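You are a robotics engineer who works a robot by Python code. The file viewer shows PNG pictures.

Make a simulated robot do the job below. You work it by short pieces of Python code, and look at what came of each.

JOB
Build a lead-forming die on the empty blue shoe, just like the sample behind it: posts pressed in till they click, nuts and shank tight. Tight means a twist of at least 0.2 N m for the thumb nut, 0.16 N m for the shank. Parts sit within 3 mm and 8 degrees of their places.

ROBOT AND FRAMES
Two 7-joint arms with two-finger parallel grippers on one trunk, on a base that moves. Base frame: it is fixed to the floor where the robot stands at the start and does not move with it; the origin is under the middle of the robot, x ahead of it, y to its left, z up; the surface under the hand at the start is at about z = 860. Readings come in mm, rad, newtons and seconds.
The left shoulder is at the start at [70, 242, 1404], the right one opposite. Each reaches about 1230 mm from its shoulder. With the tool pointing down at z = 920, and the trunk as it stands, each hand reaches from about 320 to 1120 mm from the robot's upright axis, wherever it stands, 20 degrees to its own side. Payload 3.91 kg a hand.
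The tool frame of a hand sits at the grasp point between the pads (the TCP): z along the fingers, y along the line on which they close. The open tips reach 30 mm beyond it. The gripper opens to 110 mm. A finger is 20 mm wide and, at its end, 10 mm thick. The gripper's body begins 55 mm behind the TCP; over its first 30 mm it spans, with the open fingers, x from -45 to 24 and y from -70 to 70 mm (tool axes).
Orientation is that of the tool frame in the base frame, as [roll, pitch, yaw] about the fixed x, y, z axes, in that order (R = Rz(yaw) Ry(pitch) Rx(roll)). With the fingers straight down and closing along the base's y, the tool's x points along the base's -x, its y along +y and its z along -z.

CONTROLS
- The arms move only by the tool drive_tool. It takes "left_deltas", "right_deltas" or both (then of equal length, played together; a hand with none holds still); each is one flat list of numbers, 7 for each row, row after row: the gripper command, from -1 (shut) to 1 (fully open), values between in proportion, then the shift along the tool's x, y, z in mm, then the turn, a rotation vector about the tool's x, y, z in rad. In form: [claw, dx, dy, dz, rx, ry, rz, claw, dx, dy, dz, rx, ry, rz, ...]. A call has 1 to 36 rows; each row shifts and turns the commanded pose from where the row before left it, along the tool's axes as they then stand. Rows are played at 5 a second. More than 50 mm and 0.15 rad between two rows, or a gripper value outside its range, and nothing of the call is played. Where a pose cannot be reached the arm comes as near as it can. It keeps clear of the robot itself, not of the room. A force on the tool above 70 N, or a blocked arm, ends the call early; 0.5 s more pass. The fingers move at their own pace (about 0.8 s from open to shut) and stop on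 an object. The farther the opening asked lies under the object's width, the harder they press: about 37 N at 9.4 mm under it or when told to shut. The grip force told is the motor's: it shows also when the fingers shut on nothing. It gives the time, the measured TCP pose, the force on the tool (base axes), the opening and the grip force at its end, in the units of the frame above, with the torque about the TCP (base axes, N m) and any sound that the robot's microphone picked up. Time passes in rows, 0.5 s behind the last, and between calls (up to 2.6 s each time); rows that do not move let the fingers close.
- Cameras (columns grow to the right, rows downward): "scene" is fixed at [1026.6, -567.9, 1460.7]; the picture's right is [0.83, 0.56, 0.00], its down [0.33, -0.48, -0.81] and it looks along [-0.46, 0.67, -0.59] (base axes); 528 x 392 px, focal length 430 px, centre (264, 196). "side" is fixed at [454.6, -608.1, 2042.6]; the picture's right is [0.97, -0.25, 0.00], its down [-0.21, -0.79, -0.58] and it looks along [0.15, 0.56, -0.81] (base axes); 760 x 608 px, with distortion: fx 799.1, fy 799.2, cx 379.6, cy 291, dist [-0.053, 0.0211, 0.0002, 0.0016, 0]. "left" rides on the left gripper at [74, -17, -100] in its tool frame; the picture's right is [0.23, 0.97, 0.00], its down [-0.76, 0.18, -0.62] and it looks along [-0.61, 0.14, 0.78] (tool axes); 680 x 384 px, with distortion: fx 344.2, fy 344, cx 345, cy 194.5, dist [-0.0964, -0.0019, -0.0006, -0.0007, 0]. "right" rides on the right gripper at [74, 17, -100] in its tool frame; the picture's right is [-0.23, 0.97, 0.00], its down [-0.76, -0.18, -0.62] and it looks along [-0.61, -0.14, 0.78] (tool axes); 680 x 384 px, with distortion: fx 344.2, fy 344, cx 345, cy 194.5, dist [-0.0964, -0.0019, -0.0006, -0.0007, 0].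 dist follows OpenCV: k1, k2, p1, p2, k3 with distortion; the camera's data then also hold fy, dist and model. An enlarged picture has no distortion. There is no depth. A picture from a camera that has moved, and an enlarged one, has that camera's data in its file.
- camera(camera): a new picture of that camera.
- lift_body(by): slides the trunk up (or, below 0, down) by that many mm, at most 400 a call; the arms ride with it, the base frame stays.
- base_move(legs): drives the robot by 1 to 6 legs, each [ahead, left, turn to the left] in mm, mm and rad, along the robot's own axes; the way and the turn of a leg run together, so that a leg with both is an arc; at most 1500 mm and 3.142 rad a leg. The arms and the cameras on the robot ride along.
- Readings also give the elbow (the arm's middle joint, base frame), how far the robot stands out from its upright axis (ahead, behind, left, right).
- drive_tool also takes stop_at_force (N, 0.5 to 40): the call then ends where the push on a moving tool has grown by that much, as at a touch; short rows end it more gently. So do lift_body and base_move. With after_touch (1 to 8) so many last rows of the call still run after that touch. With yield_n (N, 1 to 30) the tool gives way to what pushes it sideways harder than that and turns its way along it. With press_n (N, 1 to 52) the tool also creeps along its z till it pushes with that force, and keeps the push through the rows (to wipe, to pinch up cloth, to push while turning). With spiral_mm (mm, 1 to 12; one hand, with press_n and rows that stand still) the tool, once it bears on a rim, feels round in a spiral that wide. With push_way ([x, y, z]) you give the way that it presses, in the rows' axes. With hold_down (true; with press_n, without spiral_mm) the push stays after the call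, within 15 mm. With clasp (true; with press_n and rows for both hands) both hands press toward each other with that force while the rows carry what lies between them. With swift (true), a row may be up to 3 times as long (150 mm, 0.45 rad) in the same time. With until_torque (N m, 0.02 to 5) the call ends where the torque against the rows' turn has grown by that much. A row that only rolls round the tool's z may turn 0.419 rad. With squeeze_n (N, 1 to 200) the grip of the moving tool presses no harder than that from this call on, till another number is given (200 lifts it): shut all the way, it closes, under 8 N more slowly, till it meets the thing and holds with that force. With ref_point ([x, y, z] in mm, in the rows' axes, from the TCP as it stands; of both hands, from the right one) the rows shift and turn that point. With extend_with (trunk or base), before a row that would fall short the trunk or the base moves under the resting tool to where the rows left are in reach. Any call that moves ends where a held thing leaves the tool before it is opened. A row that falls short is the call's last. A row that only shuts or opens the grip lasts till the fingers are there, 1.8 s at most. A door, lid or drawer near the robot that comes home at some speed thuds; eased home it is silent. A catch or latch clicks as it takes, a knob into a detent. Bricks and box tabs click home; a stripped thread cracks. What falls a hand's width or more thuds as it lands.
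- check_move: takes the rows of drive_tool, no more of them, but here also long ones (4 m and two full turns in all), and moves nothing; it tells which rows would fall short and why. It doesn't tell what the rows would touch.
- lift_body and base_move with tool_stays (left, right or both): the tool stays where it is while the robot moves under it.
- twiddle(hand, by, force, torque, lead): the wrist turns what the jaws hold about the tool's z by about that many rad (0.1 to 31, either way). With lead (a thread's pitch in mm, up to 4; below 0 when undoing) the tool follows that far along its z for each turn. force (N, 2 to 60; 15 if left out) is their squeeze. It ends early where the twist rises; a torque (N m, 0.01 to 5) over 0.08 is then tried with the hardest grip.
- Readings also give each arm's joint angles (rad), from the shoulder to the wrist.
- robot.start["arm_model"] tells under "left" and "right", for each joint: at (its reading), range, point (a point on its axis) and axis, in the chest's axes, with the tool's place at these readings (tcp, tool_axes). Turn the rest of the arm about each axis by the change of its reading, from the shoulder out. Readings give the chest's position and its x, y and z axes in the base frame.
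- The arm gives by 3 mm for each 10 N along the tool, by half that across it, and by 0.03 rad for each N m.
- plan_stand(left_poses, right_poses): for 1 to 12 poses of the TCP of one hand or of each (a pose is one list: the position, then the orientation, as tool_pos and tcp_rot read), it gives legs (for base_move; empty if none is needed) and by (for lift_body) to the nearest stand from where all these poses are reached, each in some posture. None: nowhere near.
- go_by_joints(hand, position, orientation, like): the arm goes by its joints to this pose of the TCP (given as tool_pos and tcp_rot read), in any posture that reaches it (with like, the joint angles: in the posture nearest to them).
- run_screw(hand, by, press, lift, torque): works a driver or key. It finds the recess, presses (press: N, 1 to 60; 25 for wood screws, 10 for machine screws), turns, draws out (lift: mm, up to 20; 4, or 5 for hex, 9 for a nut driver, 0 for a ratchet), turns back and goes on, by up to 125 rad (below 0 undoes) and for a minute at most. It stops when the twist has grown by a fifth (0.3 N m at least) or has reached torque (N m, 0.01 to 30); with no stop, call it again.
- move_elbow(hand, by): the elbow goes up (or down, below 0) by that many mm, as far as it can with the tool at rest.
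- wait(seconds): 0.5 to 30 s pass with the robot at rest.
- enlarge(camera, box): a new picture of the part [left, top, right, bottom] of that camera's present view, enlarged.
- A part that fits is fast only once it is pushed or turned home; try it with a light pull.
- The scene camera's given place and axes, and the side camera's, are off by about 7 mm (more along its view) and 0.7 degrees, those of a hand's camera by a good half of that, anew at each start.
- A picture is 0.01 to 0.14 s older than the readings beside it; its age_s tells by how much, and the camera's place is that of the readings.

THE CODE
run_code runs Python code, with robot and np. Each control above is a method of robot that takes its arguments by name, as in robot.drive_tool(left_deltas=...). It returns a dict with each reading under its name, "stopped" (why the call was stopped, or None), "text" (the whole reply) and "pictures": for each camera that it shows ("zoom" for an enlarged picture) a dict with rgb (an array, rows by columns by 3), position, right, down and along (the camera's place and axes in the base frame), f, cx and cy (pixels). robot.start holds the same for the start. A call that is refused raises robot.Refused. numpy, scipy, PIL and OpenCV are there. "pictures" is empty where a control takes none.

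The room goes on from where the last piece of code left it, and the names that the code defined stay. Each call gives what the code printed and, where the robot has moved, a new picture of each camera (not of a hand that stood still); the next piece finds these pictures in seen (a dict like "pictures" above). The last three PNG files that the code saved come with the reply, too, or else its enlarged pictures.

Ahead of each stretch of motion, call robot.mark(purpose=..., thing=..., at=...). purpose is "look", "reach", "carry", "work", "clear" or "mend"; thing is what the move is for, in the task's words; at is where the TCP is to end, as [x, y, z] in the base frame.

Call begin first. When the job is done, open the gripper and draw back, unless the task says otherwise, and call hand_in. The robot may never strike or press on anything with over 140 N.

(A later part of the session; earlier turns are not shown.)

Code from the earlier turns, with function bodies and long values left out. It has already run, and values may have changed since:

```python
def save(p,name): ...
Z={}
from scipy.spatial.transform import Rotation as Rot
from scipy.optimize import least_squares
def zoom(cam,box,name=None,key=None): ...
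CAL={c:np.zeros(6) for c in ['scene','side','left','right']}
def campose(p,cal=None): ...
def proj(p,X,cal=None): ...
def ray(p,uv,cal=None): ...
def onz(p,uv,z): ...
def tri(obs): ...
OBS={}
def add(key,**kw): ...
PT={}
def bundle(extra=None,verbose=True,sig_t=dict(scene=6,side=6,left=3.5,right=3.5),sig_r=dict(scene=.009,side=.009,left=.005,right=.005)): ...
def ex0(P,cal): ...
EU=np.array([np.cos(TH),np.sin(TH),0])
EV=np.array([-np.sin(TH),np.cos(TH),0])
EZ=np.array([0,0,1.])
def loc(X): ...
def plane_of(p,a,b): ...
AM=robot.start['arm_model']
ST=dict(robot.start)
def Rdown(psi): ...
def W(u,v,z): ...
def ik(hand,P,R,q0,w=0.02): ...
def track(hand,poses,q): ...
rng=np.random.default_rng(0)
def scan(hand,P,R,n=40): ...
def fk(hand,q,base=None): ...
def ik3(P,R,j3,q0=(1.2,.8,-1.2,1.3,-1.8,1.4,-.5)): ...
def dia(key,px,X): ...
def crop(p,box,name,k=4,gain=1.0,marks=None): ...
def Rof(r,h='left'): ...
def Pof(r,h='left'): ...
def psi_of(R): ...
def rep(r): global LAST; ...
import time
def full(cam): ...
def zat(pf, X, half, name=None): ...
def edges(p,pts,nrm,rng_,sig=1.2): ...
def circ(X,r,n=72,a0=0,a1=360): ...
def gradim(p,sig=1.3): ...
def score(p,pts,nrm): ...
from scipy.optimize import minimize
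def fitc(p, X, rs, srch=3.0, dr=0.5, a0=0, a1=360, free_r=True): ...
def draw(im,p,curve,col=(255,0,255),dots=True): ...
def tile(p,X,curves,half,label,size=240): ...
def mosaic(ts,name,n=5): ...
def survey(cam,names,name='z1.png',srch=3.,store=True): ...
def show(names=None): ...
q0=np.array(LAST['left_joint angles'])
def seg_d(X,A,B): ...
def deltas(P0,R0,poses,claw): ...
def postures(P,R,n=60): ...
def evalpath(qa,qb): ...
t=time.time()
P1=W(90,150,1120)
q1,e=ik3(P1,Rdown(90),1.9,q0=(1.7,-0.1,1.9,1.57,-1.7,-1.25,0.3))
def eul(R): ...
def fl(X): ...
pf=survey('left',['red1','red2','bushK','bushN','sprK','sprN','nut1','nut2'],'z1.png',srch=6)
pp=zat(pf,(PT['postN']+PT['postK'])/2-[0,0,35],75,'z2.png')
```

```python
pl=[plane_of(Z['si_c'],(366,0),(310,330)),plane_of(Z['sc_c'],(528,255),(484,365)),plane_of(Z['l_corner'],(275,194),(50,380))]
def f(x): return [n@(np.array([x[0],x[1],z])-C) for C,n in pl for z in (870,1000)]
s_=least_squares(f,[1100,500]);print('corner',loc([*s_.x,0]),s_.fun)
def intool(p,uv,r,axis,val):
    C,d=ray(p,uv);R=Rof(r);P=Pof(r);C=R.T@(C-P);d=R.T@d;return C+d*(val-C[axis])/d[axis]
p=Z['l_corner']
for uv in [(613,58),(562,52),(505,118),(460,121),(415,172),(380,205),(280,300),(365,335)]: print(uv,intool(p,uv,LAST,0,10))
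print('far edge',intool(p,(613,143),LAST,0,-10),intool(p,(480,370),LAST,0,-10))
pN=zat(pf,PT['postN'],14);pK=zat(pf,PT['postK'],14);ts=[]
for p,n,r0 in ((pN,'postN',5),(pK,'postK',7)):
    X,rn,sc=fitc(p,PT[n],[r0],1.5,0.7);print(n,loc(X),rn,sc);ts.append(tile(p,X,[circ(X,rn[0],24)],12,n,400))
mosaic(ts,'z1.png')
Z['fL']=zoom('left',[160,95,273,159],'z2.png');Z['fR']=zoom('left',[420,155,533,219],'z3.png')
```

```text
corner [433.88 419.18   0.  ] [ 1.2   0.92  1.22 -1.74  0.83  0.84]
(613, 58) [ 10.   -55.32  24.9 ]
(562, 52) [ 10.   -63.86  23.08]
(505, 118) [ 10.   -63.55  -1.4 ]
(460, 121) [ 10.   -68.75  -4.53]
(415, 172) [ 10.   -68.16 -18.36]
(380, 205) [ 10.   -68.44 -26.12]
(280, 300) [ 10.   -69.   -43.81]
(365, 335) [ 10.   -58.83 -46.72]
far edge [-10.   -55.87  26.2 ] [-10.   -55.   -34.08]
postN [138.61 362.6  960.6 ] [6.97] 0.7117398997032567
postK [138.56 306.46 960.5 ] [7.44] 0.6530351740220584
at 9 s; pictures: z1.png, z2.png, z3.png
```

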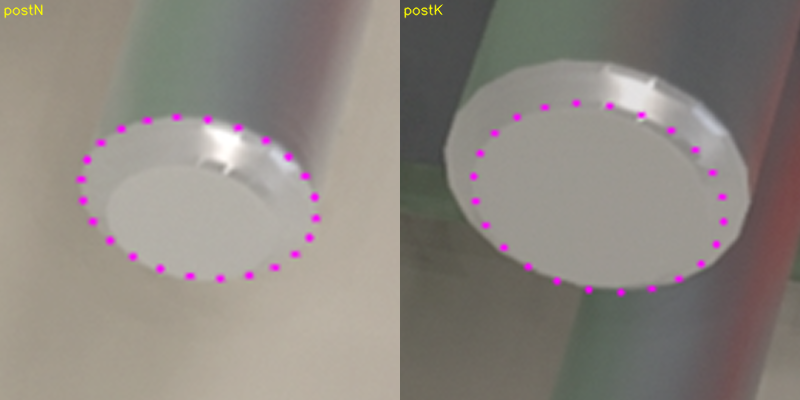

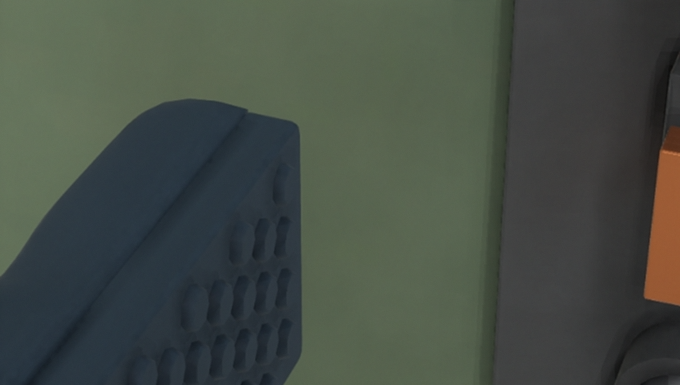

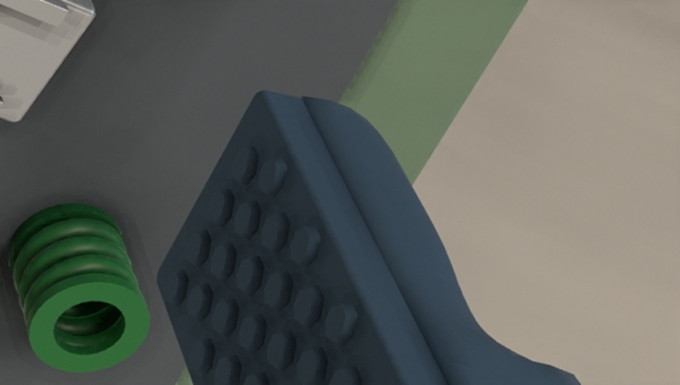

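```python
for k,uv,x in [('fL',(298,123),1),('fL',(300,360),-1),('fR',(261,90),1),('fR',(157,275),-1)]: print(k,intool(Z[k],uv,LAST,1,-55.1 if k=='fL' else 55.1))
def claw_of(w): return float(np.clip(w/55.-1,-1,1))
CMD=[Pof(LAST),Rof(LAST),1.0]
def plan(wps,vmax=200.,acc=400.,blend=30.,start=None):
    # wps: list of dict(P,R,w,v,b); returns sampled poses and claws
    P0,R0,c0=start or CMD
    Ps=[np.array(P0)];Rs=[R0];cs=[c0];vs=[];bs=[]
    for w in wps:
        Ps.append(np.array(w.get('P',Ps[-1]),float));Rs.append(w.get('R',Rs[-1]));cs.append(claw_of(w['w']) if 'w' in w else cs[-1]);vs.append(w.get('v',vmax));bs.append(w.get('b',blend))
    rv=[np.zeros(3)]
    Rr=Rs[0];acc_rv=[Rot.from_matrix(Rs[i+1]@Rs[i].T).as_rotvec() for i in range(len(wps))]
    rv=np.vstack([np.zeros(3),np.cumsum(acc_rv,0)])
    K=np.array([np.r_[P,330*r,c*1e-3] for P,r,c in zip(Ps,rv,cs)])
    L=np.linalg.norm(np.diff(K,axis=0),axis=1)+1e-9;D=[K[0]];V=[vs[0]]
    def line(a,b,v):
        n=max(2,int(np.linalg.norm(b-a)/0.5))
        for t in np.linspace(0,1,n)[1:]: D.append(a+(b-a)*t);V.append(v)
    for i in range(1,len(K)-1):
        b1=min(bs[i-1],L[i-1]*(.5 if i>1 else .9));b2=min(bs[i-1],L[i]*(.5 if i<len(K)-2 else .9))
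        a=K[i]-(K[i]-K[i-1])/L[i-1]*b1;b=K[i]+(K[i+1]-K[i])/L[i]*b2
        line(D[-1],a,vs[i-1])
        vc=min(max(vs[i-1],vs[i]),max(40,np.sqrt(acc*1.5*min(b1,b2))))
        for t in np.linspace(0,1,40)[1:]: D.append((1-t)**2*a+2*t*(1-t)*K[i]+t*t*b);V.append(vc)
    line(D[-1],K[-1],vs[-1])
    D=np.array(D);V=np.array(V,float);ds=np.linalg.norm(np.diff(D,axis=0),axis=1)+1e-9;V[0]=V[-1]=8
    for i in range(1,len(V)): V[i]=min(V[i],np.sqrt(V[i-1]**2+2*acc*ds[i-1]))
    for i in range(len(V)-2,-1,-1): V[i]=min(V[i],np.sqrt(V[i+1]**2+2*acc*.7*ds[i]))
    T=np.r_[0,np.cumsum(ds/((V[1:]+V[:-1])/2))];n=max(1,int(np.ceil(T[-1]/.2)))
    S=np.array([[np.interp(t,T,D[:,j]) for j in range(7)] for t in np.linspace(0,T[-1],n+1)[1:]])
    Rend=Rot.from_rotvec(rv[-1]).as_matrix()@Rs[0];fix=Rot.from_matrix(Rs[-1]@Rend.T).as_rotvec()
    poses=[(s[:3],Rot.from_rotvec(fix*(i+1)/n).as_matrix()@Rot.from_rotvec(s[3:6]/330).as_matrix()@Rs[0]) for i,s in enumerate(S)]
    return poses,np.clip(S[:,6]*1e3,-1,1)
def go(wps,vmax=200.,acc=400.,blend=30.,tail=0,tailw=None,**kw):
    poses,cl=plan(wps,vmax,acc,blend)
    cl=list(cl)
    for i in range(tail): poses.append(poses[-1]);cl.append(cl[-1] if tailw is None else claw_of(tailw))
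    assert len(poses)<=36,len(poses)
    r=robot.drive_tool(left_deltas=deltas(CMD[0],CMD[1],poses,cl),**kw)
    rep(r);P,R=poses[-1]
    print('   rows',len(poses),'miss',loc(Pof(r))-loc(P),'rot',np.degrees(Rot.from_matrix(Rof(r)@R.T).as_rotvec()))
    CMD[:]=[P,R,float(cl[-1])]
    if r['stopped']: CMD[:2]=[Pof(r),Rof(r)]
    return r
R90=Rdown(90)
r=go([dict(P=W(135,335,1040),R=R90,w=36),dict(P=W(138.4,361,1010))],vmax=160)
```

```text
fL [ 10.14 -55.1   24.53]
fL [ -9.22 -55.1   24.56]
fR [ 9.35 55.1  25.69]
fR [-9.68 55.1  26.02]
t 11.5 stop None | tcp [ 137.92  363.7  1008.9 ] psi 90.14 lean [-0.15 -0.17] | F [0.62 0.82 0.1 ] M [0.0, -0.02, 0.02] w 36.1 g 0.2
   q [1.48, 0.33, 1.881, 1.018, -1.637, -1.285, 0.356] elbow [ -82.  -74. 1346.] chest [86.9, -433.9, 1403.4]
   >> ["left joints allow a turn about the tool's z of: [3.316, -2.618]"]
   rows 11 miss [-0.48  2.7  -1.1 ] rot [-0.19  0.12  0.14]
at 12 s; pictures: scene, left, side
```

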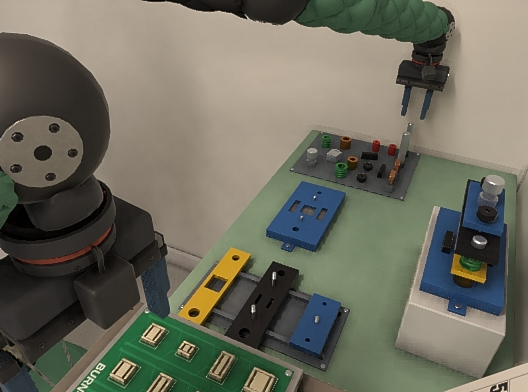

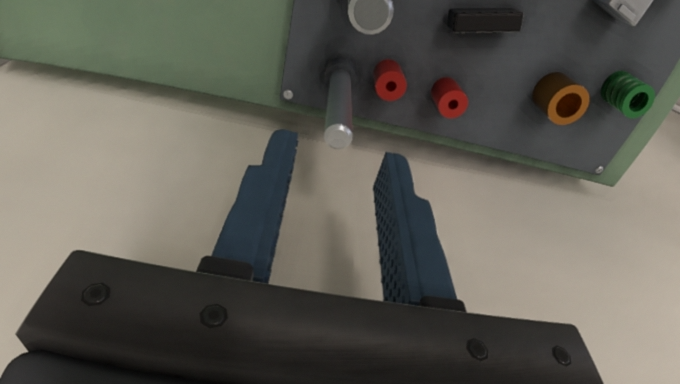

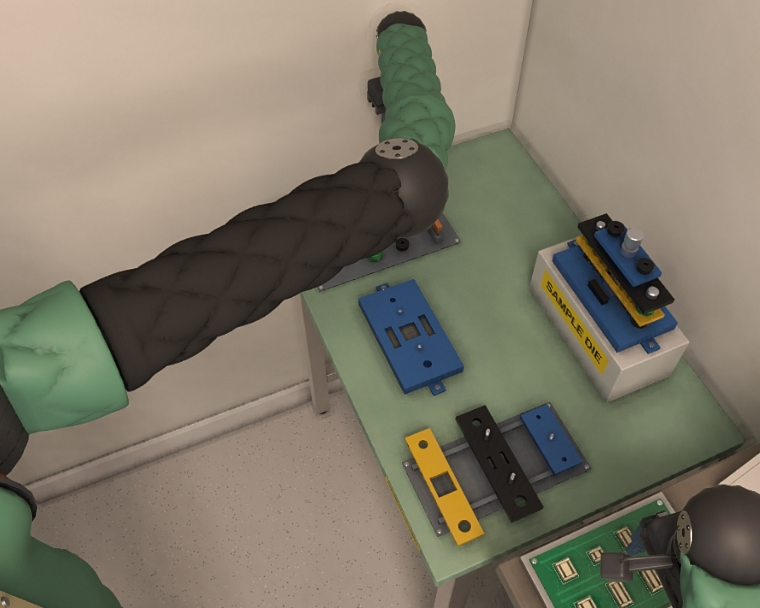

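```python
def now():
    r=robot.camera(camera='left');print({k:v for k,v in r.items() if k not in('pictures','text')} if 'left_tool_pos' not in r else '');return r
r=now();print(r['text'])
p=r['pictures']['left'];print(p['position'],Pof(LAST)+Rof(LAST)@[74,-17,-100])
p0=ST['pictures']['left'];R0=Rof(ST);TC_t=R0.T@(np.array(p0['position'])-Pof(ST));TC_R=R0.T@np.array([p0['right'],p0['down'],p0['along']]).T;print(TC_t,TC_R)
p=seen['left'];print(p['position'],Rof(LAST).T@(p['position']-Pof(LAST)))
pf=survey('left',['red1','red2','bushK','sprN'],'z1.png',srch=3)
pN=zat(pf,PT['postN'],14,'z2.png')
```

```text
{'stopped': None, 'taken': ''}
taken
[ 815.5  411.2 1111.2] [ 815.24  411.13 1109.08]
[ 73.49 -16.49 -99.54] [[ 0.23 -0.76 -0.61]
 [ 0.97  0.18  0.14]
 [-0.   -0.62  0.78]]
[ 815.5  411.2 1111.2] [  73.98  -17.26 -102.12]
red1 k54 shift [-0.13  1.61] r [ 3.55 10.03] sc 1.15
red2 k55 shift [0.03 1.66] r [ 3.55 10.03] sc 1.14
bushK k56 shift [-0.41  1.59] r [ 9.45 15.05] sc 1.33
sprN k57 shift [-0.59  1.51] r [ 7.74 13.03] sc 1.12
at 12 s; pictures: z1.png, z2.png
```

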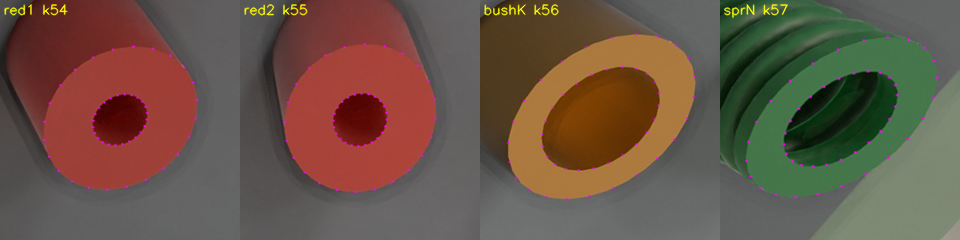

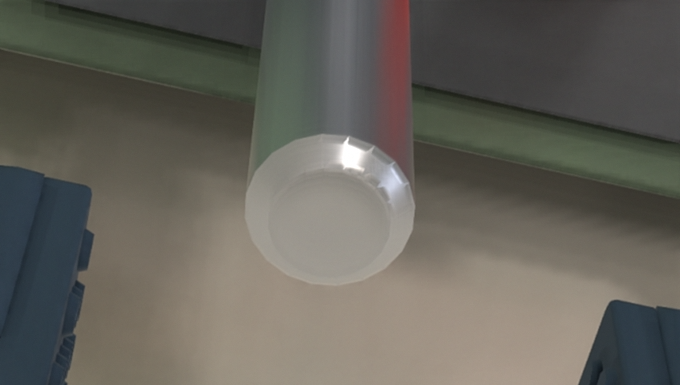

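```python
def tcp_of(p):
    Rc=np.array([p['right'],p['down'],p['along']],float).T;R=Rc@TC_R.T;u,s_,vt=np.linalg.svd(R);R=u@vt
    return np.array(p['position'])-R@TC_t,R
def tcpnow(pr=True):
    P,R=tcp_of(full('left'))
    if pr: print('now',loc(P),'psi %.2f'%psi_of(R),'lean',np.degrees([R[:,2]@EU,R[:,2]@EV]),'off cmd',loc(P)-loc(CMD[0]))
    return P,R
tcpnow()
r=rep(robot.wait(seconds=0.5));tcpnow()
s=bundle(ex0,verbose=False);show(['red1','red2','bushK','bushN','sprK','sprN','nut1','nut2','holeK','holeN','postN','postK'])
```

```text
now [ 138.86  363.26 1011.48] psi 90.05 lean [-0.13 -0.17] off cmd [0.46 2.26 1.48]
t 12.0 stop None | tcp [ 137.7   364.24 1008.5 ] psi 90.14 lean [-0.15 -0.17] | F [ 0.92 -0.64 -0.8 ] M [-0.03, -0.02, -0.01] w 36.1 g 0.0
   q [1.478, 0.33, 1.881, 1.018, -1.635, -1.285, 0.356] elbow [ -82.  -74. 1346.] chest [86.8, -433.6, 1403.4]
now [ 138.44  362.99 1010.34] psi 90.00 lean [-0.07 -0.03] off cmd [0.04 1.99 0.34]
scene [ 5.33  1.71 -7.7 ] [-0.31  0.42 -0.33]
side [ 0.01  1.12 -4.25] [0.36 0.28 0.45]
left [ 2.55 -8.44 -1.48] [ 0.03  0.   -0.56]
right [ 1.82 -3.11 -1.44] [0.15 0.09 0.05]
red1 [ 61.82 356.71 890.17] {'sc_tray': 2.1, 'si_tray': 0.7, 'l2': 1.4, 'k8': 0.5, 'k35': 0.3, 'k43': 0.5, 'k54': 0.3}
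red2 [106.62 355.08 890.19] {'sc_tray': 1.3, 'si_tray': 1.0, 'l2': 1.7, 'k9': 0.5, 'k24': 0.8, 'k36': 0.3, 'k44': 0.1, 'k55': 0.3}
bushK [-18.42 335.25 890.25] {'sc_tray': 1.1, 'si_tray': 1.5, 'l2': 2.7, 'k10': 1.6, 'k37': 0.3, 'k45': 1.0, 'k56': 0.3}
bushN [ 29.01 238.13 890.38] {'sc_tray': 0.6, 'si_tray': 1.8, 'l2': 0.3, 'k11': 0.8, 'k38': 0.4, 'k46': 0.8}
sprK [ 14.13 190.86 892.43] {'sc_tray': 0.7, 'si_tray': 1.8, 'l2': 0.3, 'k12': 1.1, 'k39': 0.7, 'k47': 0.8}
sprN [-68.94 316.16 892.22] {'sc_tray': 1.1, 'si_tray': 1.0, 'l1': 1.8, 'k13': 1.9, 'k40': 0.4, 'k48': 1.4, 'k57': 0.3}
nut1 [ 69.03 245.7  880.66] {'sc_tray': 0.3, 'si_tray': 1.0, 'l2': 0.9, 'k14': 1.2, 'k25': 0.4, 'k41': 0.3, 'k49': 0.9}
nut2 [ 69.17 187.65 880.64] {'sc_tray': 0.3, 'l2': 0.5, 'k15': 1.1, 'k26': 0.5, 'k42': 0.4, 'k50': 1.2}
holeK [ -0.08 -69.3  879.84] {'l_shoe': 1.5, 'sc_shoe': 0.5, 'si_shoe': 0.3, 'k1': 0.3, 'k16': 0.1, 'k27': 0.2}
holeN [ -0.51  74.75 879.89] {'sc_tray': 0.2, 'l_shoe': 1.2, 'sc_shoe': 0.2, 'si_shoe': 0.8, 'k2': 0.2, 'k17': 0.3, 'k28': 0.3}
postN [138.44 362.12 960.14] {'sc_tray': 1.9, 'si_tray': 0.2, 'l3': 1.2}
postK [138.98 304.33 960.12] {'sc_tray': 1.6, 'si_tray': 0.3, 'l3': 1.3}
at 12 s; pictures: scene, side
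```

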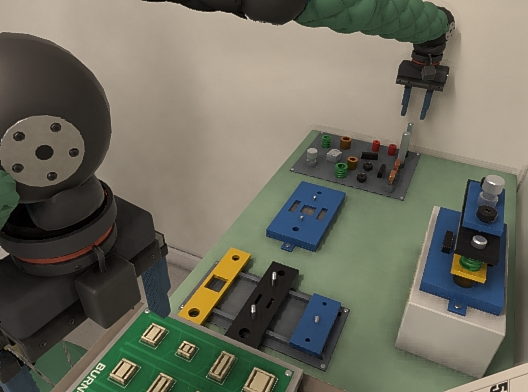

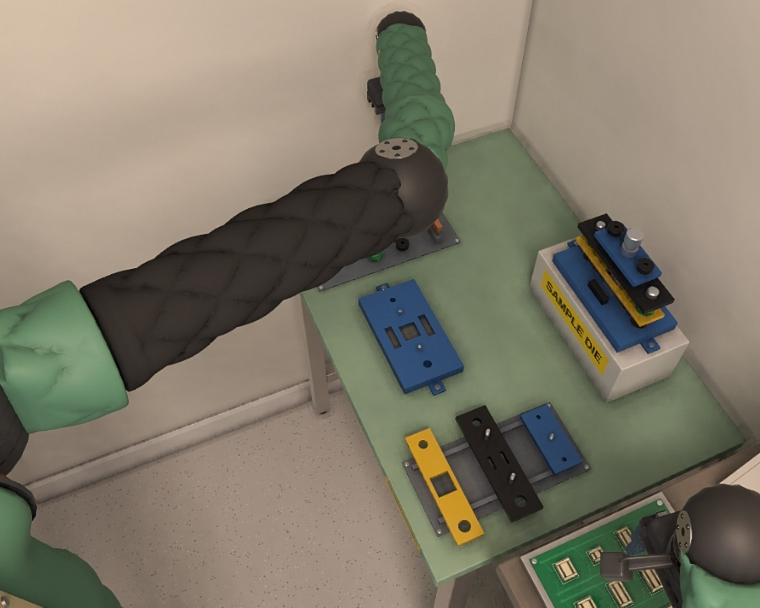

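```python
VC={}
def vid(p): return (p['cam'],)+tuple(np.round(p['position'],1)) if p['cam'] in('left','right') else None
def campose(p,cal=None):
    c=CAL if cal is None else cal
    if 'R0' not in p:
        R=np.array([p['right'],p['down'],p['along']],float).T;u,s,vt=np.linalg.svd(R);p['R0']=u@vt;p['vid']=vid(p)
    R=p['R0'];x=c[p['cam']];v=c.get(p['vid'],VC.get(p['vid']))
    if v is not None: x=x+v
    return np.array(p['position'],float)+R@x[:3], R@Rot.from_rotvec(x[3:]).as_matrix()
SV=np.r_[[0.8]*3,[0.002]*3]
from scipy.sparse import lil_matrix
def bundle(extra=None,sig_t=dict(scene=6,side=6,left=3.5,right=3.5),sig_r=dict(scene=.009,side=.009,left=.005,right=.005)):
    names=[n for n in OBS if len(OBS[n])>=2]
    byk={}
    for i,n in enumerate(names):
        for k,uv in OBS[n].items(): byk.setdefault(k,[]).append((i,uv))
    for k in byk: campose(Z[k])
    views=list({Z[k]['vid'] for k in byk}-{None});cams=list(CAL)+views;nc=6*len(cams)
    x0=np.concatenate([CAL[c] if c in CAL else VC.get(c,np.zeros(6)) for c in cams]+[PT[n] if n in PT else tri(list(OBS[n].items())) for n in names])
    items=[(Z[k],np.array([i for i,_ in l]),np.array([uv for _,uv in l]),Z[k].get('sig',1.5)) for k,l in byk.items()]
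    pri=np.concatenate([np.r_[[sig_t[c]]*3,[sig_r[c]]*3] if c in CAL else SV for c in cams])
    def un(x): return {c:x[6*i:6*i+6] for i,c in enumerate(cams)},x[nc:].reshape(-1,3)
    def ex(x):
        cal,P=un(x);return np.array(extra(dict(zip(names,P)),cal),float).ravel() if extra else np.zeros(0)
    def res(x):
        cal,P=un(x);return np.concatenate([((proj(p,P[i],cal)-uv)/sg).ravel() for p,i,uv,sg in items]+[x[:nc]/pri,ex(x)])
    def jac(x):
        cal,P=un(x);J=[]
        for p,i,uv,sg in items:
            b=proj(p,P[i],cal);B=np.zeros((2*len(i),len(x)));ci=[cams.index(p['cam'])]+([cams.index(p['vid'])] if p['vid'] else [])
            for j in range(6):
                h=1e-3 if j<3 else 1e-6;c2=dict(cal);c2[p['cam']]=cal[p['cam']]+h*np.eye(6)[j];d=((proj(p,P[i],c2)-b)/h/sg).ravel()
                for c in ci: B[:,6*c+j]=d
            for j in range(3):
                d=(proj(p,P[i]+1e-3*np.eye(3)[j],cal)-b)/1e-3/sg
                for a,ii in enumerate(i): B[2*a:2*a+2,nc+3*ii+j]=d[a]
            J.append(B)
        B=np.zeros((nc,len(x)));B[:,:nc]=np.diag(1/pri);J.append(B);e0=ex(x)
        B=np.zeros((len(e0),len(x)))
        for j in list(range(12,18))+list(range(nc,len(x))):
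            h=1e-6 if 15<=j<18 else 1e-3;y=x.copy();y[j]+=h;B[:,j]=(ex(y)-e0)/h
        return np.vstack(J+[B])
    x=x0
    for it in range(6):
        J=jac(x);r=res(x);w=1/np.sqrt(np.maximum(1,np.abs(r)/2.5));dx=np.linalg.lstsq(J*w[:,None],-r*w,rcond=None)[0];x=x+dx
        if np.abs(dx).max()<1e-3: break
    cal,P=un(x)
    for c,v in cal.items(): (CAL if c in CAL else VC)[c]=v.copy()
    PT.update({n:v.copy() for n,v in zip(names,P)})
    cov=np.linalg.inv(J.T@J);print('rms',np.sqrt(np.mean(res(x)**2)),'sd left',np.sqrt(np.diag(cov))[12:15],np.degrees(np.sqrt(np.diag(cov))[15:18]))
def ex0(P,cal):
    r=[]
    for g in [['scA','scB','scD'],['sh1','sh2','sh3','sh4','holeK','holeN','pk1','pk2','pk3','pk4'],['rk1','rk2','rk3'],['red1','red2','bushK','bushN'],['sprK','sprN'],['nut1','nut2'],['yN','yK'],['bN','bK','tN','tK']]:
        m=np.mean([P[n][2] for n in g]); r+=[(P[n][2]-m)/0.1 for n in g]
    r+=[(P['red1'][2]-P['holeK'][2]-11)/0.3,(P['bN'][2]-P['holeK'][2]-4)/0.5]
    for a,b,d in [('holeK','holeN',144),('yK','yN',144),('bK','bN',144),('tK','tN',80)]: r.append((np.linalg.norm(P[a]-P[b])-d)/0.05)
    return r
for k in Z:
    if Z[k].get('sig')==0.6: Z[k]['sig']=0.35
bundle(ex0);show()
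for v in VC: print(v,VC[v][:3],np.degrees(VC[v][3:]))
```

```text
rms 0.40087165458702556 sd left [0.68 1.54 1.82] [0.08 0.09 0.1 ]
scene [ 5.74  0.61 -6.83] [-0.28  0.41 -0.33]
side [ 2.24  0.95 -3.4 ] [0.41 0.19 0.48]
left [ 3.04 -5.58 -1.57] [ 0.28 -0.01 -0.54]
right [ 2.23 -2.19 -2.12] [0.16 0.09 0.02]
scA [-105.84  386.14  866.83] {'sc_tray': 0.3, 'si_tray': 0.8, 'z3': 0.9}
scB [173.02 387.15 866.83] {'sc_tray': 0.4, 'z3': 0.3, 'l3': 0.5}
postK [138.72 304.87 961.45] {'sc_tray': 1.6, 'si_tray': 0.2, 'l3': 1.0}
postN [138.18 362.52 961.45] {'sc_tray': 1.8, 'si_tray': 0.3, 'l3': 0.9}
red1 [ 61.58 356.57 891.98] {'sc_tray': 1.9, 'si_tray': 1.1, 'l2': 0.2, 'k8': 0.1, 'k35': 0.2, 'k43': 0.2, 'k54': 0.1}
red2 [106.21 354.99 892.01] {'sc_tray': 1.0, 'si_tray': 1.6, 'l2': 0.5, 'k9': 0.2, 'k24': 0.1, 'k36': 0.2, 'k44': 0.1, 'k55': 0.1}
bushK [-18.37 335.21 892.02] {'sc_tray': 1.2, 'si_tray': 1.3, 'l2': 1.3, 'k10': 0.1, 'k37': 0.1, 'k45': 0.2, 'k56': 0.1}
bushN [ 28.93 238.75 891.96] {'sc_tray': 0.5, 'si_tray': 1.7, 'l2': 0.1, 'k11': 0.2, 'k38': 0.1, 'k46': 0.1}
sprN [-68.74 316.22 893.98] {'sc_tray': 1.3, 'si_tray': 0.5, 'l1': 0.5, 'k13': 0.0, 'k40': 0.1, 'k48': 0.0, 'k57': 0.0}
sprK [ 14.08 191.69 893.99] {'sc_tray': 1.1, 'si_tray': 1.5, 'l2': 0.3, 'k12': 0.0, 'k39': 0.3, 'k47': 0.1}
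shank [-69.6  205.12 909.24] {'sc_tray': 0.6, 'si_tray': 0.3, 'l1': 0.1}
nut1 [ 68.84 246.4  882.11] {'sc_tray': 0.4, 'si_tray': 0.9, 'l2': 1.0, 'k14': 0.3, 'k25': 0.2, 'k41': 0.2, 'k49': 0.3}
nut2 [ 68.99 188.47 882.09] {'sc_tray': 0.5, 'l2': 0.7, 'k15': 0.1, 'k26': 0.1, 'k42': 0.1, 'k50': 0.1}
holeN [ -0.5   75.4  881.39] {'sc_tray': 0.5, 'l_shoe': 0.7, 'sc_shoe': 0.5, 'si_shoe': 0.8, 'k2': 0.0, 'k17': 0.2, 'k28': 0.3}
pinN [ -0.46  43.06 891.37] {'sc_tray': 1.0, 'l_shoe': 0.4, 'sc_shoe': 0.4, 'si_shoe': 0.2}
scD [-104.75  163.1   866.83] {'si_tray': 0.1, 'z3': 0.2}
holeK [ -0.06 -68.6  881.36] {'l_shoe': 0.9, 'sc_shoe': 0.7, 'si_shoe': 0.3, 'k1': 0.2, 'k16': 0.1, 'k27': 0.1}
pinK [ -0.34 -36.83 891.21] {'l_shoe': 0.9, 'sc_shoe': 0.4, 'si_shoe': 0.6}
sh1 [-54.97 -96.24 881.32] {'l_shoe': 1.6, 'sc_shoe': 2.1, 'si_shoe': 2.2}
sh2 [-55.28 102.85 881.36] {'l_shoe': 0.4, 'sc_shoe': 0.6, 'si_shoe': 0.2}
sh4 [ 54.64 -96.47 881.36] {'l_shoe': 0.9, 'sc_shoe': 1.0}
pk1 [-14.48 -12.33 881.35] {'l_shoe': 0.2, 'sc_shoe': 1.4, 'si_shoe': 1.0}
pk2 [-14.6   18.98 881.34] {'l_shoe': 1.0, 'sc_shoe': 0.6, 'si_shoe': 0.7}
pk3 [ 14.27  18.77 881.37] {'l_shoe': 0.5, 'sc_shoe': 1.6, 'si_shoe': 0.8}
pk4 [ 14.24 -11.75 881.35] {'l_shoe': 0.7, 'sc_shoe': 0.5, 'si_shoe': 0.3}
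sh3 [ 54.33 103.14 881.36] {'sc_shoe': 1.3, 'si_shoe': 0.7}
tabK [  -0.16 -108.43  869.17] {'sc_shoe': 0.8, 'si_shoe': 0.4, 'sc_rack': 0.1, 'r_rack': 0.5}
yN [ -69.67 -199.81  883.24] {'sc_rack': 0.4, 'si_rack': 0.8, 'k3': 0.2, 'k18': 0.1, 'k29': 0.2}
yK [ -69.23 -343.79  883.19] {'sc_rack': 1.1, 'r_rack': 0.4, 'k4': 0.2, 'k19': 0.2, 'k30': 0.1}
bN [  25.27 -199.39  885.44] {'sc_rack': 1.0, 'r_rack': 0.3, 'k5': 0.2, 'k20': 0.3, 'k31': 0.1}
bK [  25.78 -343.4   885.37] {'sc_rack': 1.0, 'r_rack': 0.7, 'k21': 0.2, 'k32': 0.1}
stN [  24.97 -230.52  916.07] {'sc_rack': 0.2, 'r_rack': 0.2}
stK [  25.59 -310.89  916.  ] {'sc_rack': 0.4, 'r_rack': 0.4}
tN [ 120.39 -231.15  885.41] {'sc_rack': 0.8, 'r_rack': 0.9, 'si_rack': 0.3, 'k6': 0.0, 'k22': 0.2, 'k33': 0.1}
tK [ 120.67 -311.16  885.36] {'sc_rack': 0.2, 'r_rack': 0.0, 'si_rack': 0.4, 'k7': 0.2, 'k23': 0.2, 'k34': 0.0}
tS [ 120.46 -270.76  895.86] {'sc_rack': 0.4, 'r_rack': 0.2, 'si_rack': 0.2}
rk1 [ 154.64 -212.09  867.03] {'sc_rack': 0.6, 'r_rack': 0.1, 'si_rack': 0.5}
rk2 [ 154.79 -330.61  867.03] {'sc_rack': 0.2, 'si_rack': 0.2}
rk3 [-103.84 -213.26  867.03] {'sc_rack': 0.2, 'si_rack': 0.1}
('left', np.float64(815.5), np.float64(411.2), np.float64(1111.2)) [ 0.15 -0.78 -0.28] [ 0.06 -0.01 -0.03]
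('left', np.float64(414.5), np.float64(396.5), np.float64(1314.8)) [0.22 0.23 0.1 ] [ 0.   -0.01  0.01]
('left', np.float64(484.3), np.float64(-35.7), np.float64(1313.4)) [-0.07  0.06 -0.59] [-0.03  0.04 -0.01]
('right', np.float64(666.0), np.float64(-20.5), np.float64(1268.7)) [ 0.12 -0.11 -0.11] [0.03 0.01 0.  ]
('left', np.float64(797.3), np.float64(192.8), np.float64(1221.6)) [-0.15  0.2   0.69] [ 0.01 -0.02 -0.06]
at 12 s; pictures: none, as the robot has not moved
```

```python
print(TC_t); 
# nominal mount from several readings
TC_R=np.array([[0.2298,0.9732,0],[-0.7615,0.1798,-0.6227],[-0.606,0.1431,0.7825]]).T if False else TC_R
print(np.round(TC_R,4).tolist())
TC_t=np.array([74.,-17.,-100.])
def mount(cal=None):
    c=(CAL if cal is None else cal)['left'];return TC_t+TC_R@c[:3],TC_R@Rot.from_rotvec(c[3:]).as_matrix()
def ray_t(p,uv,cal=None):
    C,R=mount(cal);d=R@np.array([(uv[0]-p['cx'])/p['f'],(uv[1]-p['cy'])/p['f'],1]);return C,d/np.linalg.norm(d)
def on_t(p,uv,axis,val,cal=None):
    C,d=ray_t(p,uv,cal);return C+d*(val-C[axis])/d[axis]
def tcp_true(p):
    C,R=campose(p);Cm,Rm=mount();Rt=R@Rm.T;return C-Rt@Cm,Rt
print(mount()[0])
for k,uv in [('fL',(298,123)),('fL',(300,360)),('fR',(261,90)),('fR',(157,275))]: print(k,on_t(Z[k],uv,1,-55.1 if k=='fL' else 55.1))
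Z['gL']=zoom('left',[230,115,343,179],'z1.png');Z['gR']=zoom('left',[335,140,448,204],'z2.png')
def fitc(p,X,rs,srch=3.,dr=0.5,a0=0,a1=360,free_r=True,dz=None,arcs=None):
    rs=np.atleast_1d(rs).astype(float);X=np.array(X,float);dz=np.zeros(len(rs)) if dz is None else dz;arcs=arcs or [(a0,a1)]*len(rs)
    def geo(X,rs):
        P=np.concatenate([proj(p,circ(X+d*EZ,r,60,*a)) for r,d,a in zip(rs,dz,arcs)]);T=np.concatenate([proj(p,circ(X+d*EZ,r,60,a[0]+.5,a[1]+.5)) for r,d,a in zip(rs,dz,arcs)])-P
        N=np.stack([T[:,1],-T[:,0]],1);return P,N/np.linalg.norm(N,axis=1)[:,None]
    c0=proj(p,X);J=np.stack([proj(p,X+EU)-c0,proj(p,X+EV)-c0],1);pp=np.linalg.norm(J,axis=0).max()
    st=max(1.5/pp,srch/25);g=np.arange(-srch,srch+1e-6,st);D=np.array([(a,b) for a in g for b in g]);best=(-1,)
    for d in (np.arange(-dr,dr+1e-6,max(1.5/pp,dr/3)) if (free_r and dr>0) else [0]):
        P,N=geo(X,rs+d);sc=score(p,P[None]+(D@J.T)[:,None],N[None]);i=sc.argmax()
        if sc[i]>best[0]: best=(sc[i],D[i],d)
    def f(x): return -score(p,*geo(X+x[0]*EU+x[1]*EV,rs+(x[2:] if free_r else 0)))
    x0=np.r_[best[1],[best[2]]*len(rs)] if free_r else best[1]
    s=minimize(f,x0,method='Nelder-Mead',options=dict(initial_simplex=np.vstack([x0,x0+np.eye(len(x0))*1./pp]),xatol=.005,fatol=1e-5))
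    return X+s.x[0]*EU+s.x[1]*EV,rs+(s.x[2:] if free_r else 0),-s.fun
X,rn,sc=fitc(pN,PT['postN']-1.8*EZ,[7.0],2,0.3);print(loc(X),rn,sc)
X2,rn2,sc=fitc(pN,PT['postN'],[5.2],1,0.3);print(loc(X2),rn2,sc)
mosaic([tile(pN,X,[circ(X,rn[0],24),circ(X2,rn2[0],24)],12,'postN',500)],'z3.png')
P,R=tcp_true(pN);print('true tcp',loc(P),psi_of(R),np.degrees([R[:,2]@EU,R[:,2]@EV]),loc(CMD[0]))
```

```text
[ 73.49 -16.49 -99.54]
[[0.2284, -0.7613, -0.6069], [0.9735, 0.1778, 0.1432], [-0.0011, -0.6235, 0.7818]]
[ 79.9  -15.25 -97.75]
fL [ 10.35 -55.1   27.14]
fL [ -9.18 -55.1   27.04]
fR [10.49 55.1  26.85]
fR [-8.44 55.1  27.04]
[138.26 363.19 959.65] [6.99] 0.81112905003597
[137.68 363.53 961.45] [5.5] 0.3880196432516542
true tcp [ 138.42  362.87 1010.67] 90.05968022895252 [-0.09 -0.22] [ 138.4  361.  1010. ]
at 12 s; pictures: z1.png, z2.png, z3.png
```

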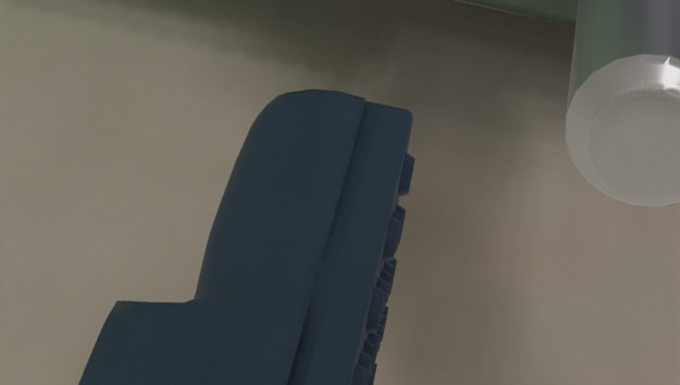

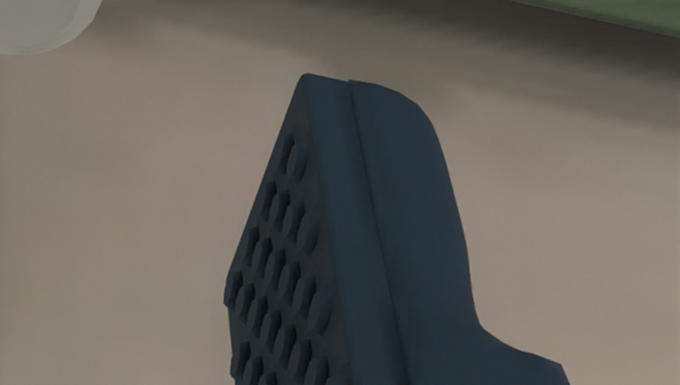

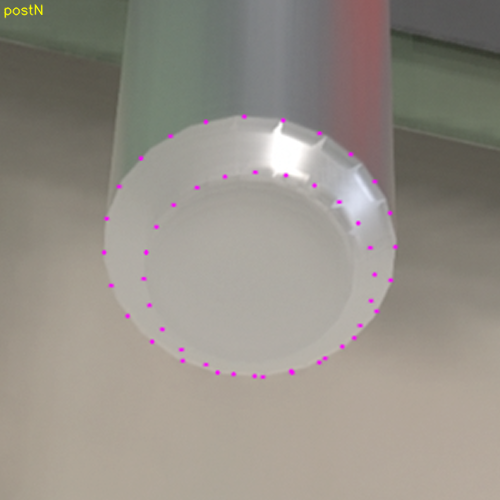

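```python
def chk(wps,**kw):
    poses,cl=plan(wps,**kw);t=robot.check_move(left_deltas=deltas(CMD[0],CMD[1],poses,cl))['text'];print('check:',t);return t
def rel(du=0,dv=0,dz=0): return CMD[0]+du*EU+dv*EV+dz*EZ
def grip(w=0,**kw):
    r=rep(robot.drive_tool(left_deltas=[claw_of(w),0,0,0,0,0,0],**kw));CMD[2]=claw_of(w);return r
chk([dict(P=W(138.4,361,1020)),dict(P=W(0,75,1000)),dict(P=W(0,75,950))],vmax=240,acc=2000)
chk([dict(P=W(138.4,361,1020)),dict(P=W(0,-69,1000)),dict(P=W(0,-69,915))],vmax=240,acc=2000)
r=go([dict(P=rel(-0.1,0.1,-55),w=26)],vmax=80)
r=grip(0)
```

```text
check: every row is in reach
check: every row is in reach
t 13.7 stop None | tcp [138.05 362.47 954.5 ] psi 90.14 lean [-0.15 -0.17] | F [ 0.64  0.21 -0.1 ] M [-0.01, 0.03, 0.01] w 26.2 g 0.1
   q [1.417, 0.349, 1.922, 0.96, -1.614, -1.241, 0.38] elbow [ -85.  -66. 1314.] chest [87.0, -433.4, 1402.4]
   >> ["left joints allow a turn about the tool's z of: [3.316, -2.443]"]
   rows 5 miss [-0.25  1.37 -0.5 ] rot [-0.19  0.12  0.14]
t 14.8 stop None | tcp [136.84 361.74 954.9 ] psi 90.14 lean [-0.26 -0.17] | F [ 1.   -0.04  0.2 ] M [0.01, -0.03, 0.0] w 13.2 g 37.3
   q [1.417, 0.347, 1.922, 0.96, -1.614, -1.243, 0.38] elbow [ -85.  -66. 1314.] chest [87.1, -433.2, 1402.4]
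   >> ["left joints allow a turn about the tool's z of: [3.316, -2.443]"]
at 15 s; pictures: scene, left, side
```

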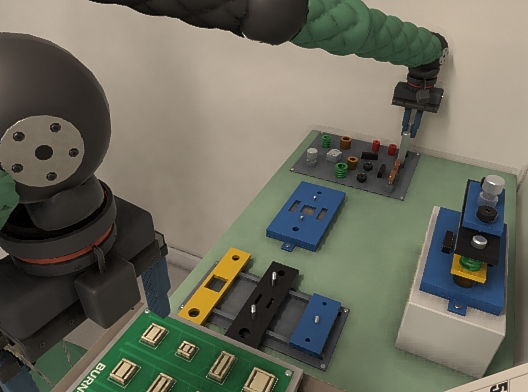

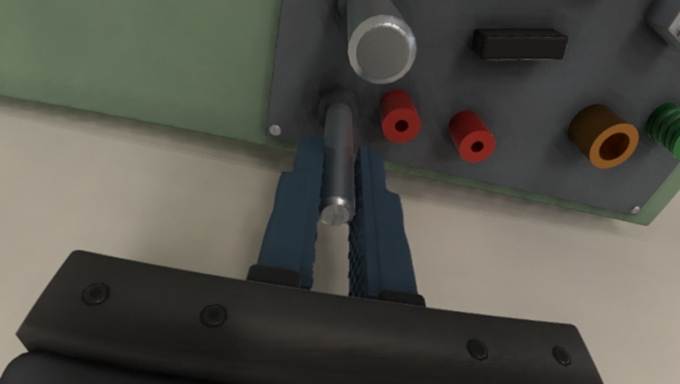

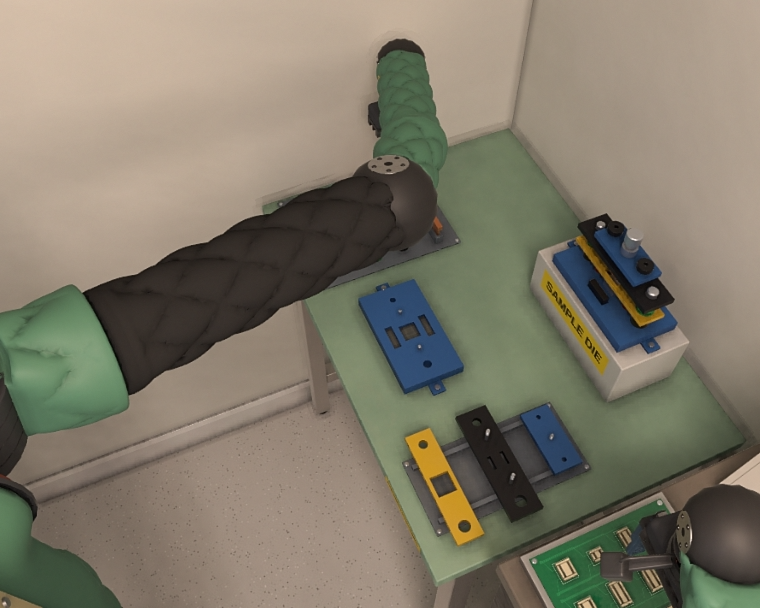

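```python
PAIRS=[]
pf=survey('left',['red1','red2','bushK'],'z1.png',srch=3);bundle(ex0)
P,R=tcp_true(pf);print('true tcp',loc(P),psi_of(R),np.degrees([R[:,2]@EU,R[:,2]@EV]),loc(CMD[0]))
pN=zat(pf,PT['postN'],14)
X,rn,sc=fitc(pN,PT['postN']-2*EZ,[7.0],2,0.3);print('postN top',loc(X),rn,sc,'in tool',R.T@(X-P))
pK=zat(pf,PT['postK'],14)
XK,rk,sc=fitc(pK,PT['postK']-2*EZ,[9.0],2,0.3);print('postK top',loc(XK),rk,sc)
mosaic([tile(pN,X,[circ(X,rn[0],24)],12,'postN',400),tile(pK,XK,[circ(XK,rk[0],24)],12,'postK',400)],'z2.png')
pick_post=dict(P=P,R=R,top=R.T@(X-P))
robot.mark(purpose='carry',thing='thin guide post',at=fl(W(-0.5,75.4,956)))
r=go([dict(P=rel(0,0,72),v=110,b=35),dict(P=W(-0.5,74.5,1020),b=25),dict(P=W(-0.5,74.5,979),v=100)],vmax=200)
```

```text
red1 k59 shift [0.52 0.3 ] r [3.53 9.95] sc 1.16
red2 k60 shift [0.47 0.24] r [3.53 9.96] sc 1.13
bushK k61 shift [0.6 0.4] r [ 9.37 14.94] sc 1.34
rms 0.39652673907247005 sd left [0.64 1.53 1.81] [0.08 0.09 0.1 ]
true tcp [138.4  361.92 955.74] 90.0262808543336 [-0.12 -0.02] [138.3 361.1 955. ]
postN top [137.92 362.96 959.43] [7.08] 0.736230456571161 in tool [-1.05  0.49 -3.69]
postK top [138.31 304.77 959.43] [9.07] 1.145369119919284
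t 19.0 stop None | tcp [  1.07  76.32 979.9 ] psi 90.14 lean [-0.26 -0.17] | F [ 1.15 -0.47 -0.9 ] M [0.04, 0.0, 0.02] w 13.2 g 36.4
   q [1.576, -0.22, 2.018, 1.833, -1.445, -1.141, 0.066] elbow [ -78. -367. 1391.] chest [86.6, -437.7, 1401.7]
   >> ["left joints allow a turn about the tool's z of: [3.142, -2.793]"]
   rows 15 miss [1.57 1.82 0.9 ] rot [-0.21  0.24  0.14]
at 19 s; pictures: scene, left, side, z1.png, z2.png
```

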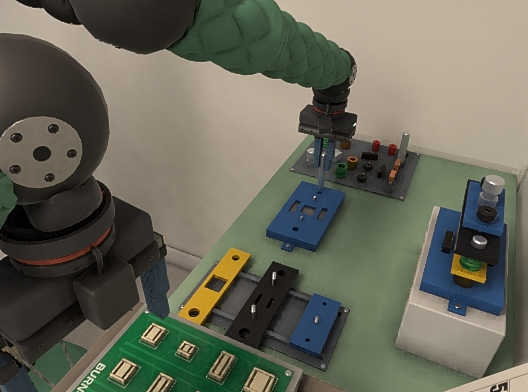

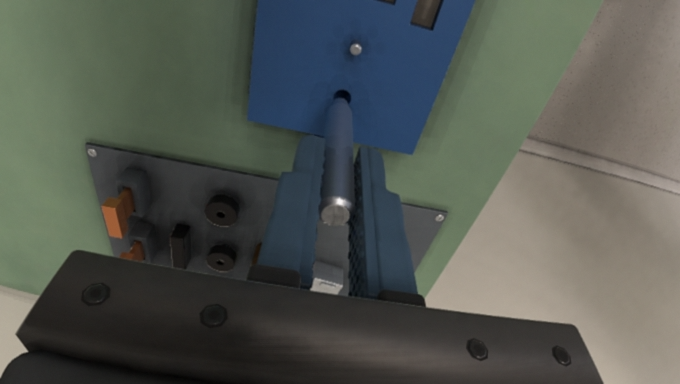

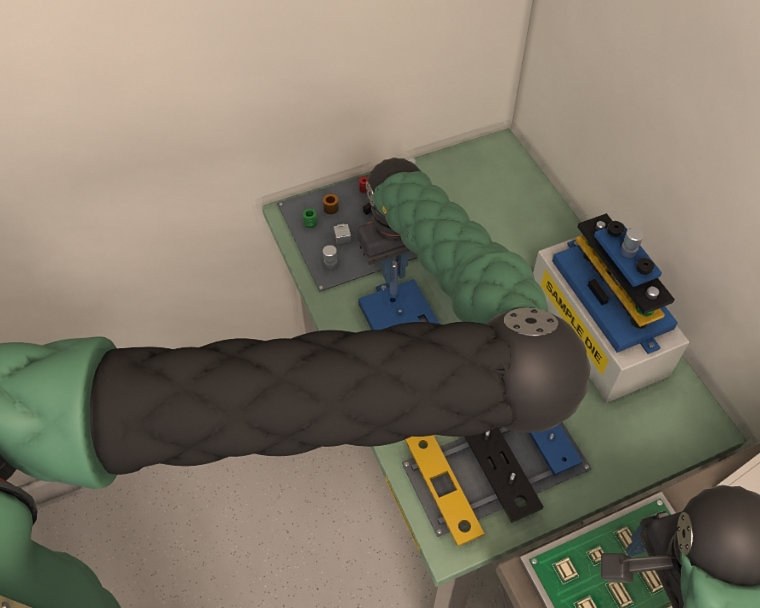

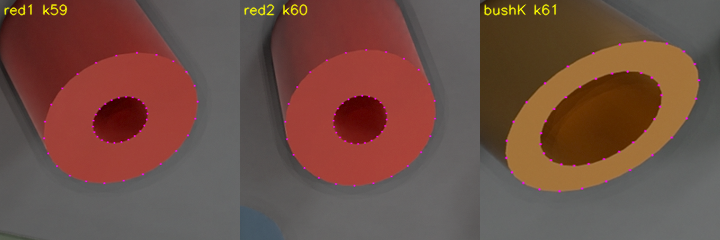

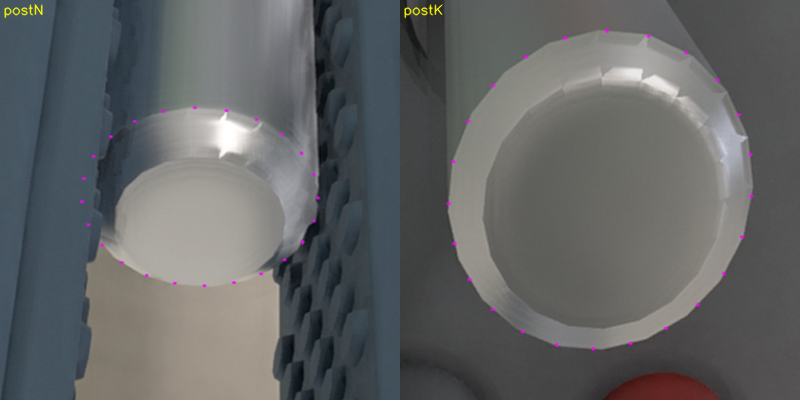

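```python
pf=survey('left',['nut1','nut2'],'z1.png',srch=3)
pH=zat(pf,PT['holeN']+5*EZ,16,'z1.png')
fs=full('scene');fd=full('side')
pS=zat(fs,PT['holeN']+25*EZ,40);pD=zat(fd,PT['holeN']+25*EZ,40)
P,R=tcp_true(pf);print(loc(P))
ax=lambda z:P+R@np.array([pick_post['top'][0],pick_post['top'][1],z])
def cyl(c,r,n=24): return circ(c,r,n)
for p,nm in ((pS,'z2.png'),(pD,'z3.png')):
    mosaic([tile(p,PT['holeN']+12*EZ,[],26,'',600),tile(p,PT['holeN']+12*EZ,[cyl(PT['holeN'],5.25),cyl(ax(89.3),5),cyl(ax(74.3),7)],26,'',600)],nm)
print(loc(ax(89.3)),loc(PT['holeN']))
```

```text
nut1 k64 shift [-0.09  1.49] r [3.24] sc 1.52
nut2 k65 shift [-0.13  1.02] r [3.27] sc 1.38
[  0.86  75.9  980.77]
[  0.11  76.98 891.47] [ -0.5   75.48 881.37]
at 19 s; pictures: z1.png, z2.png, z3.png
```

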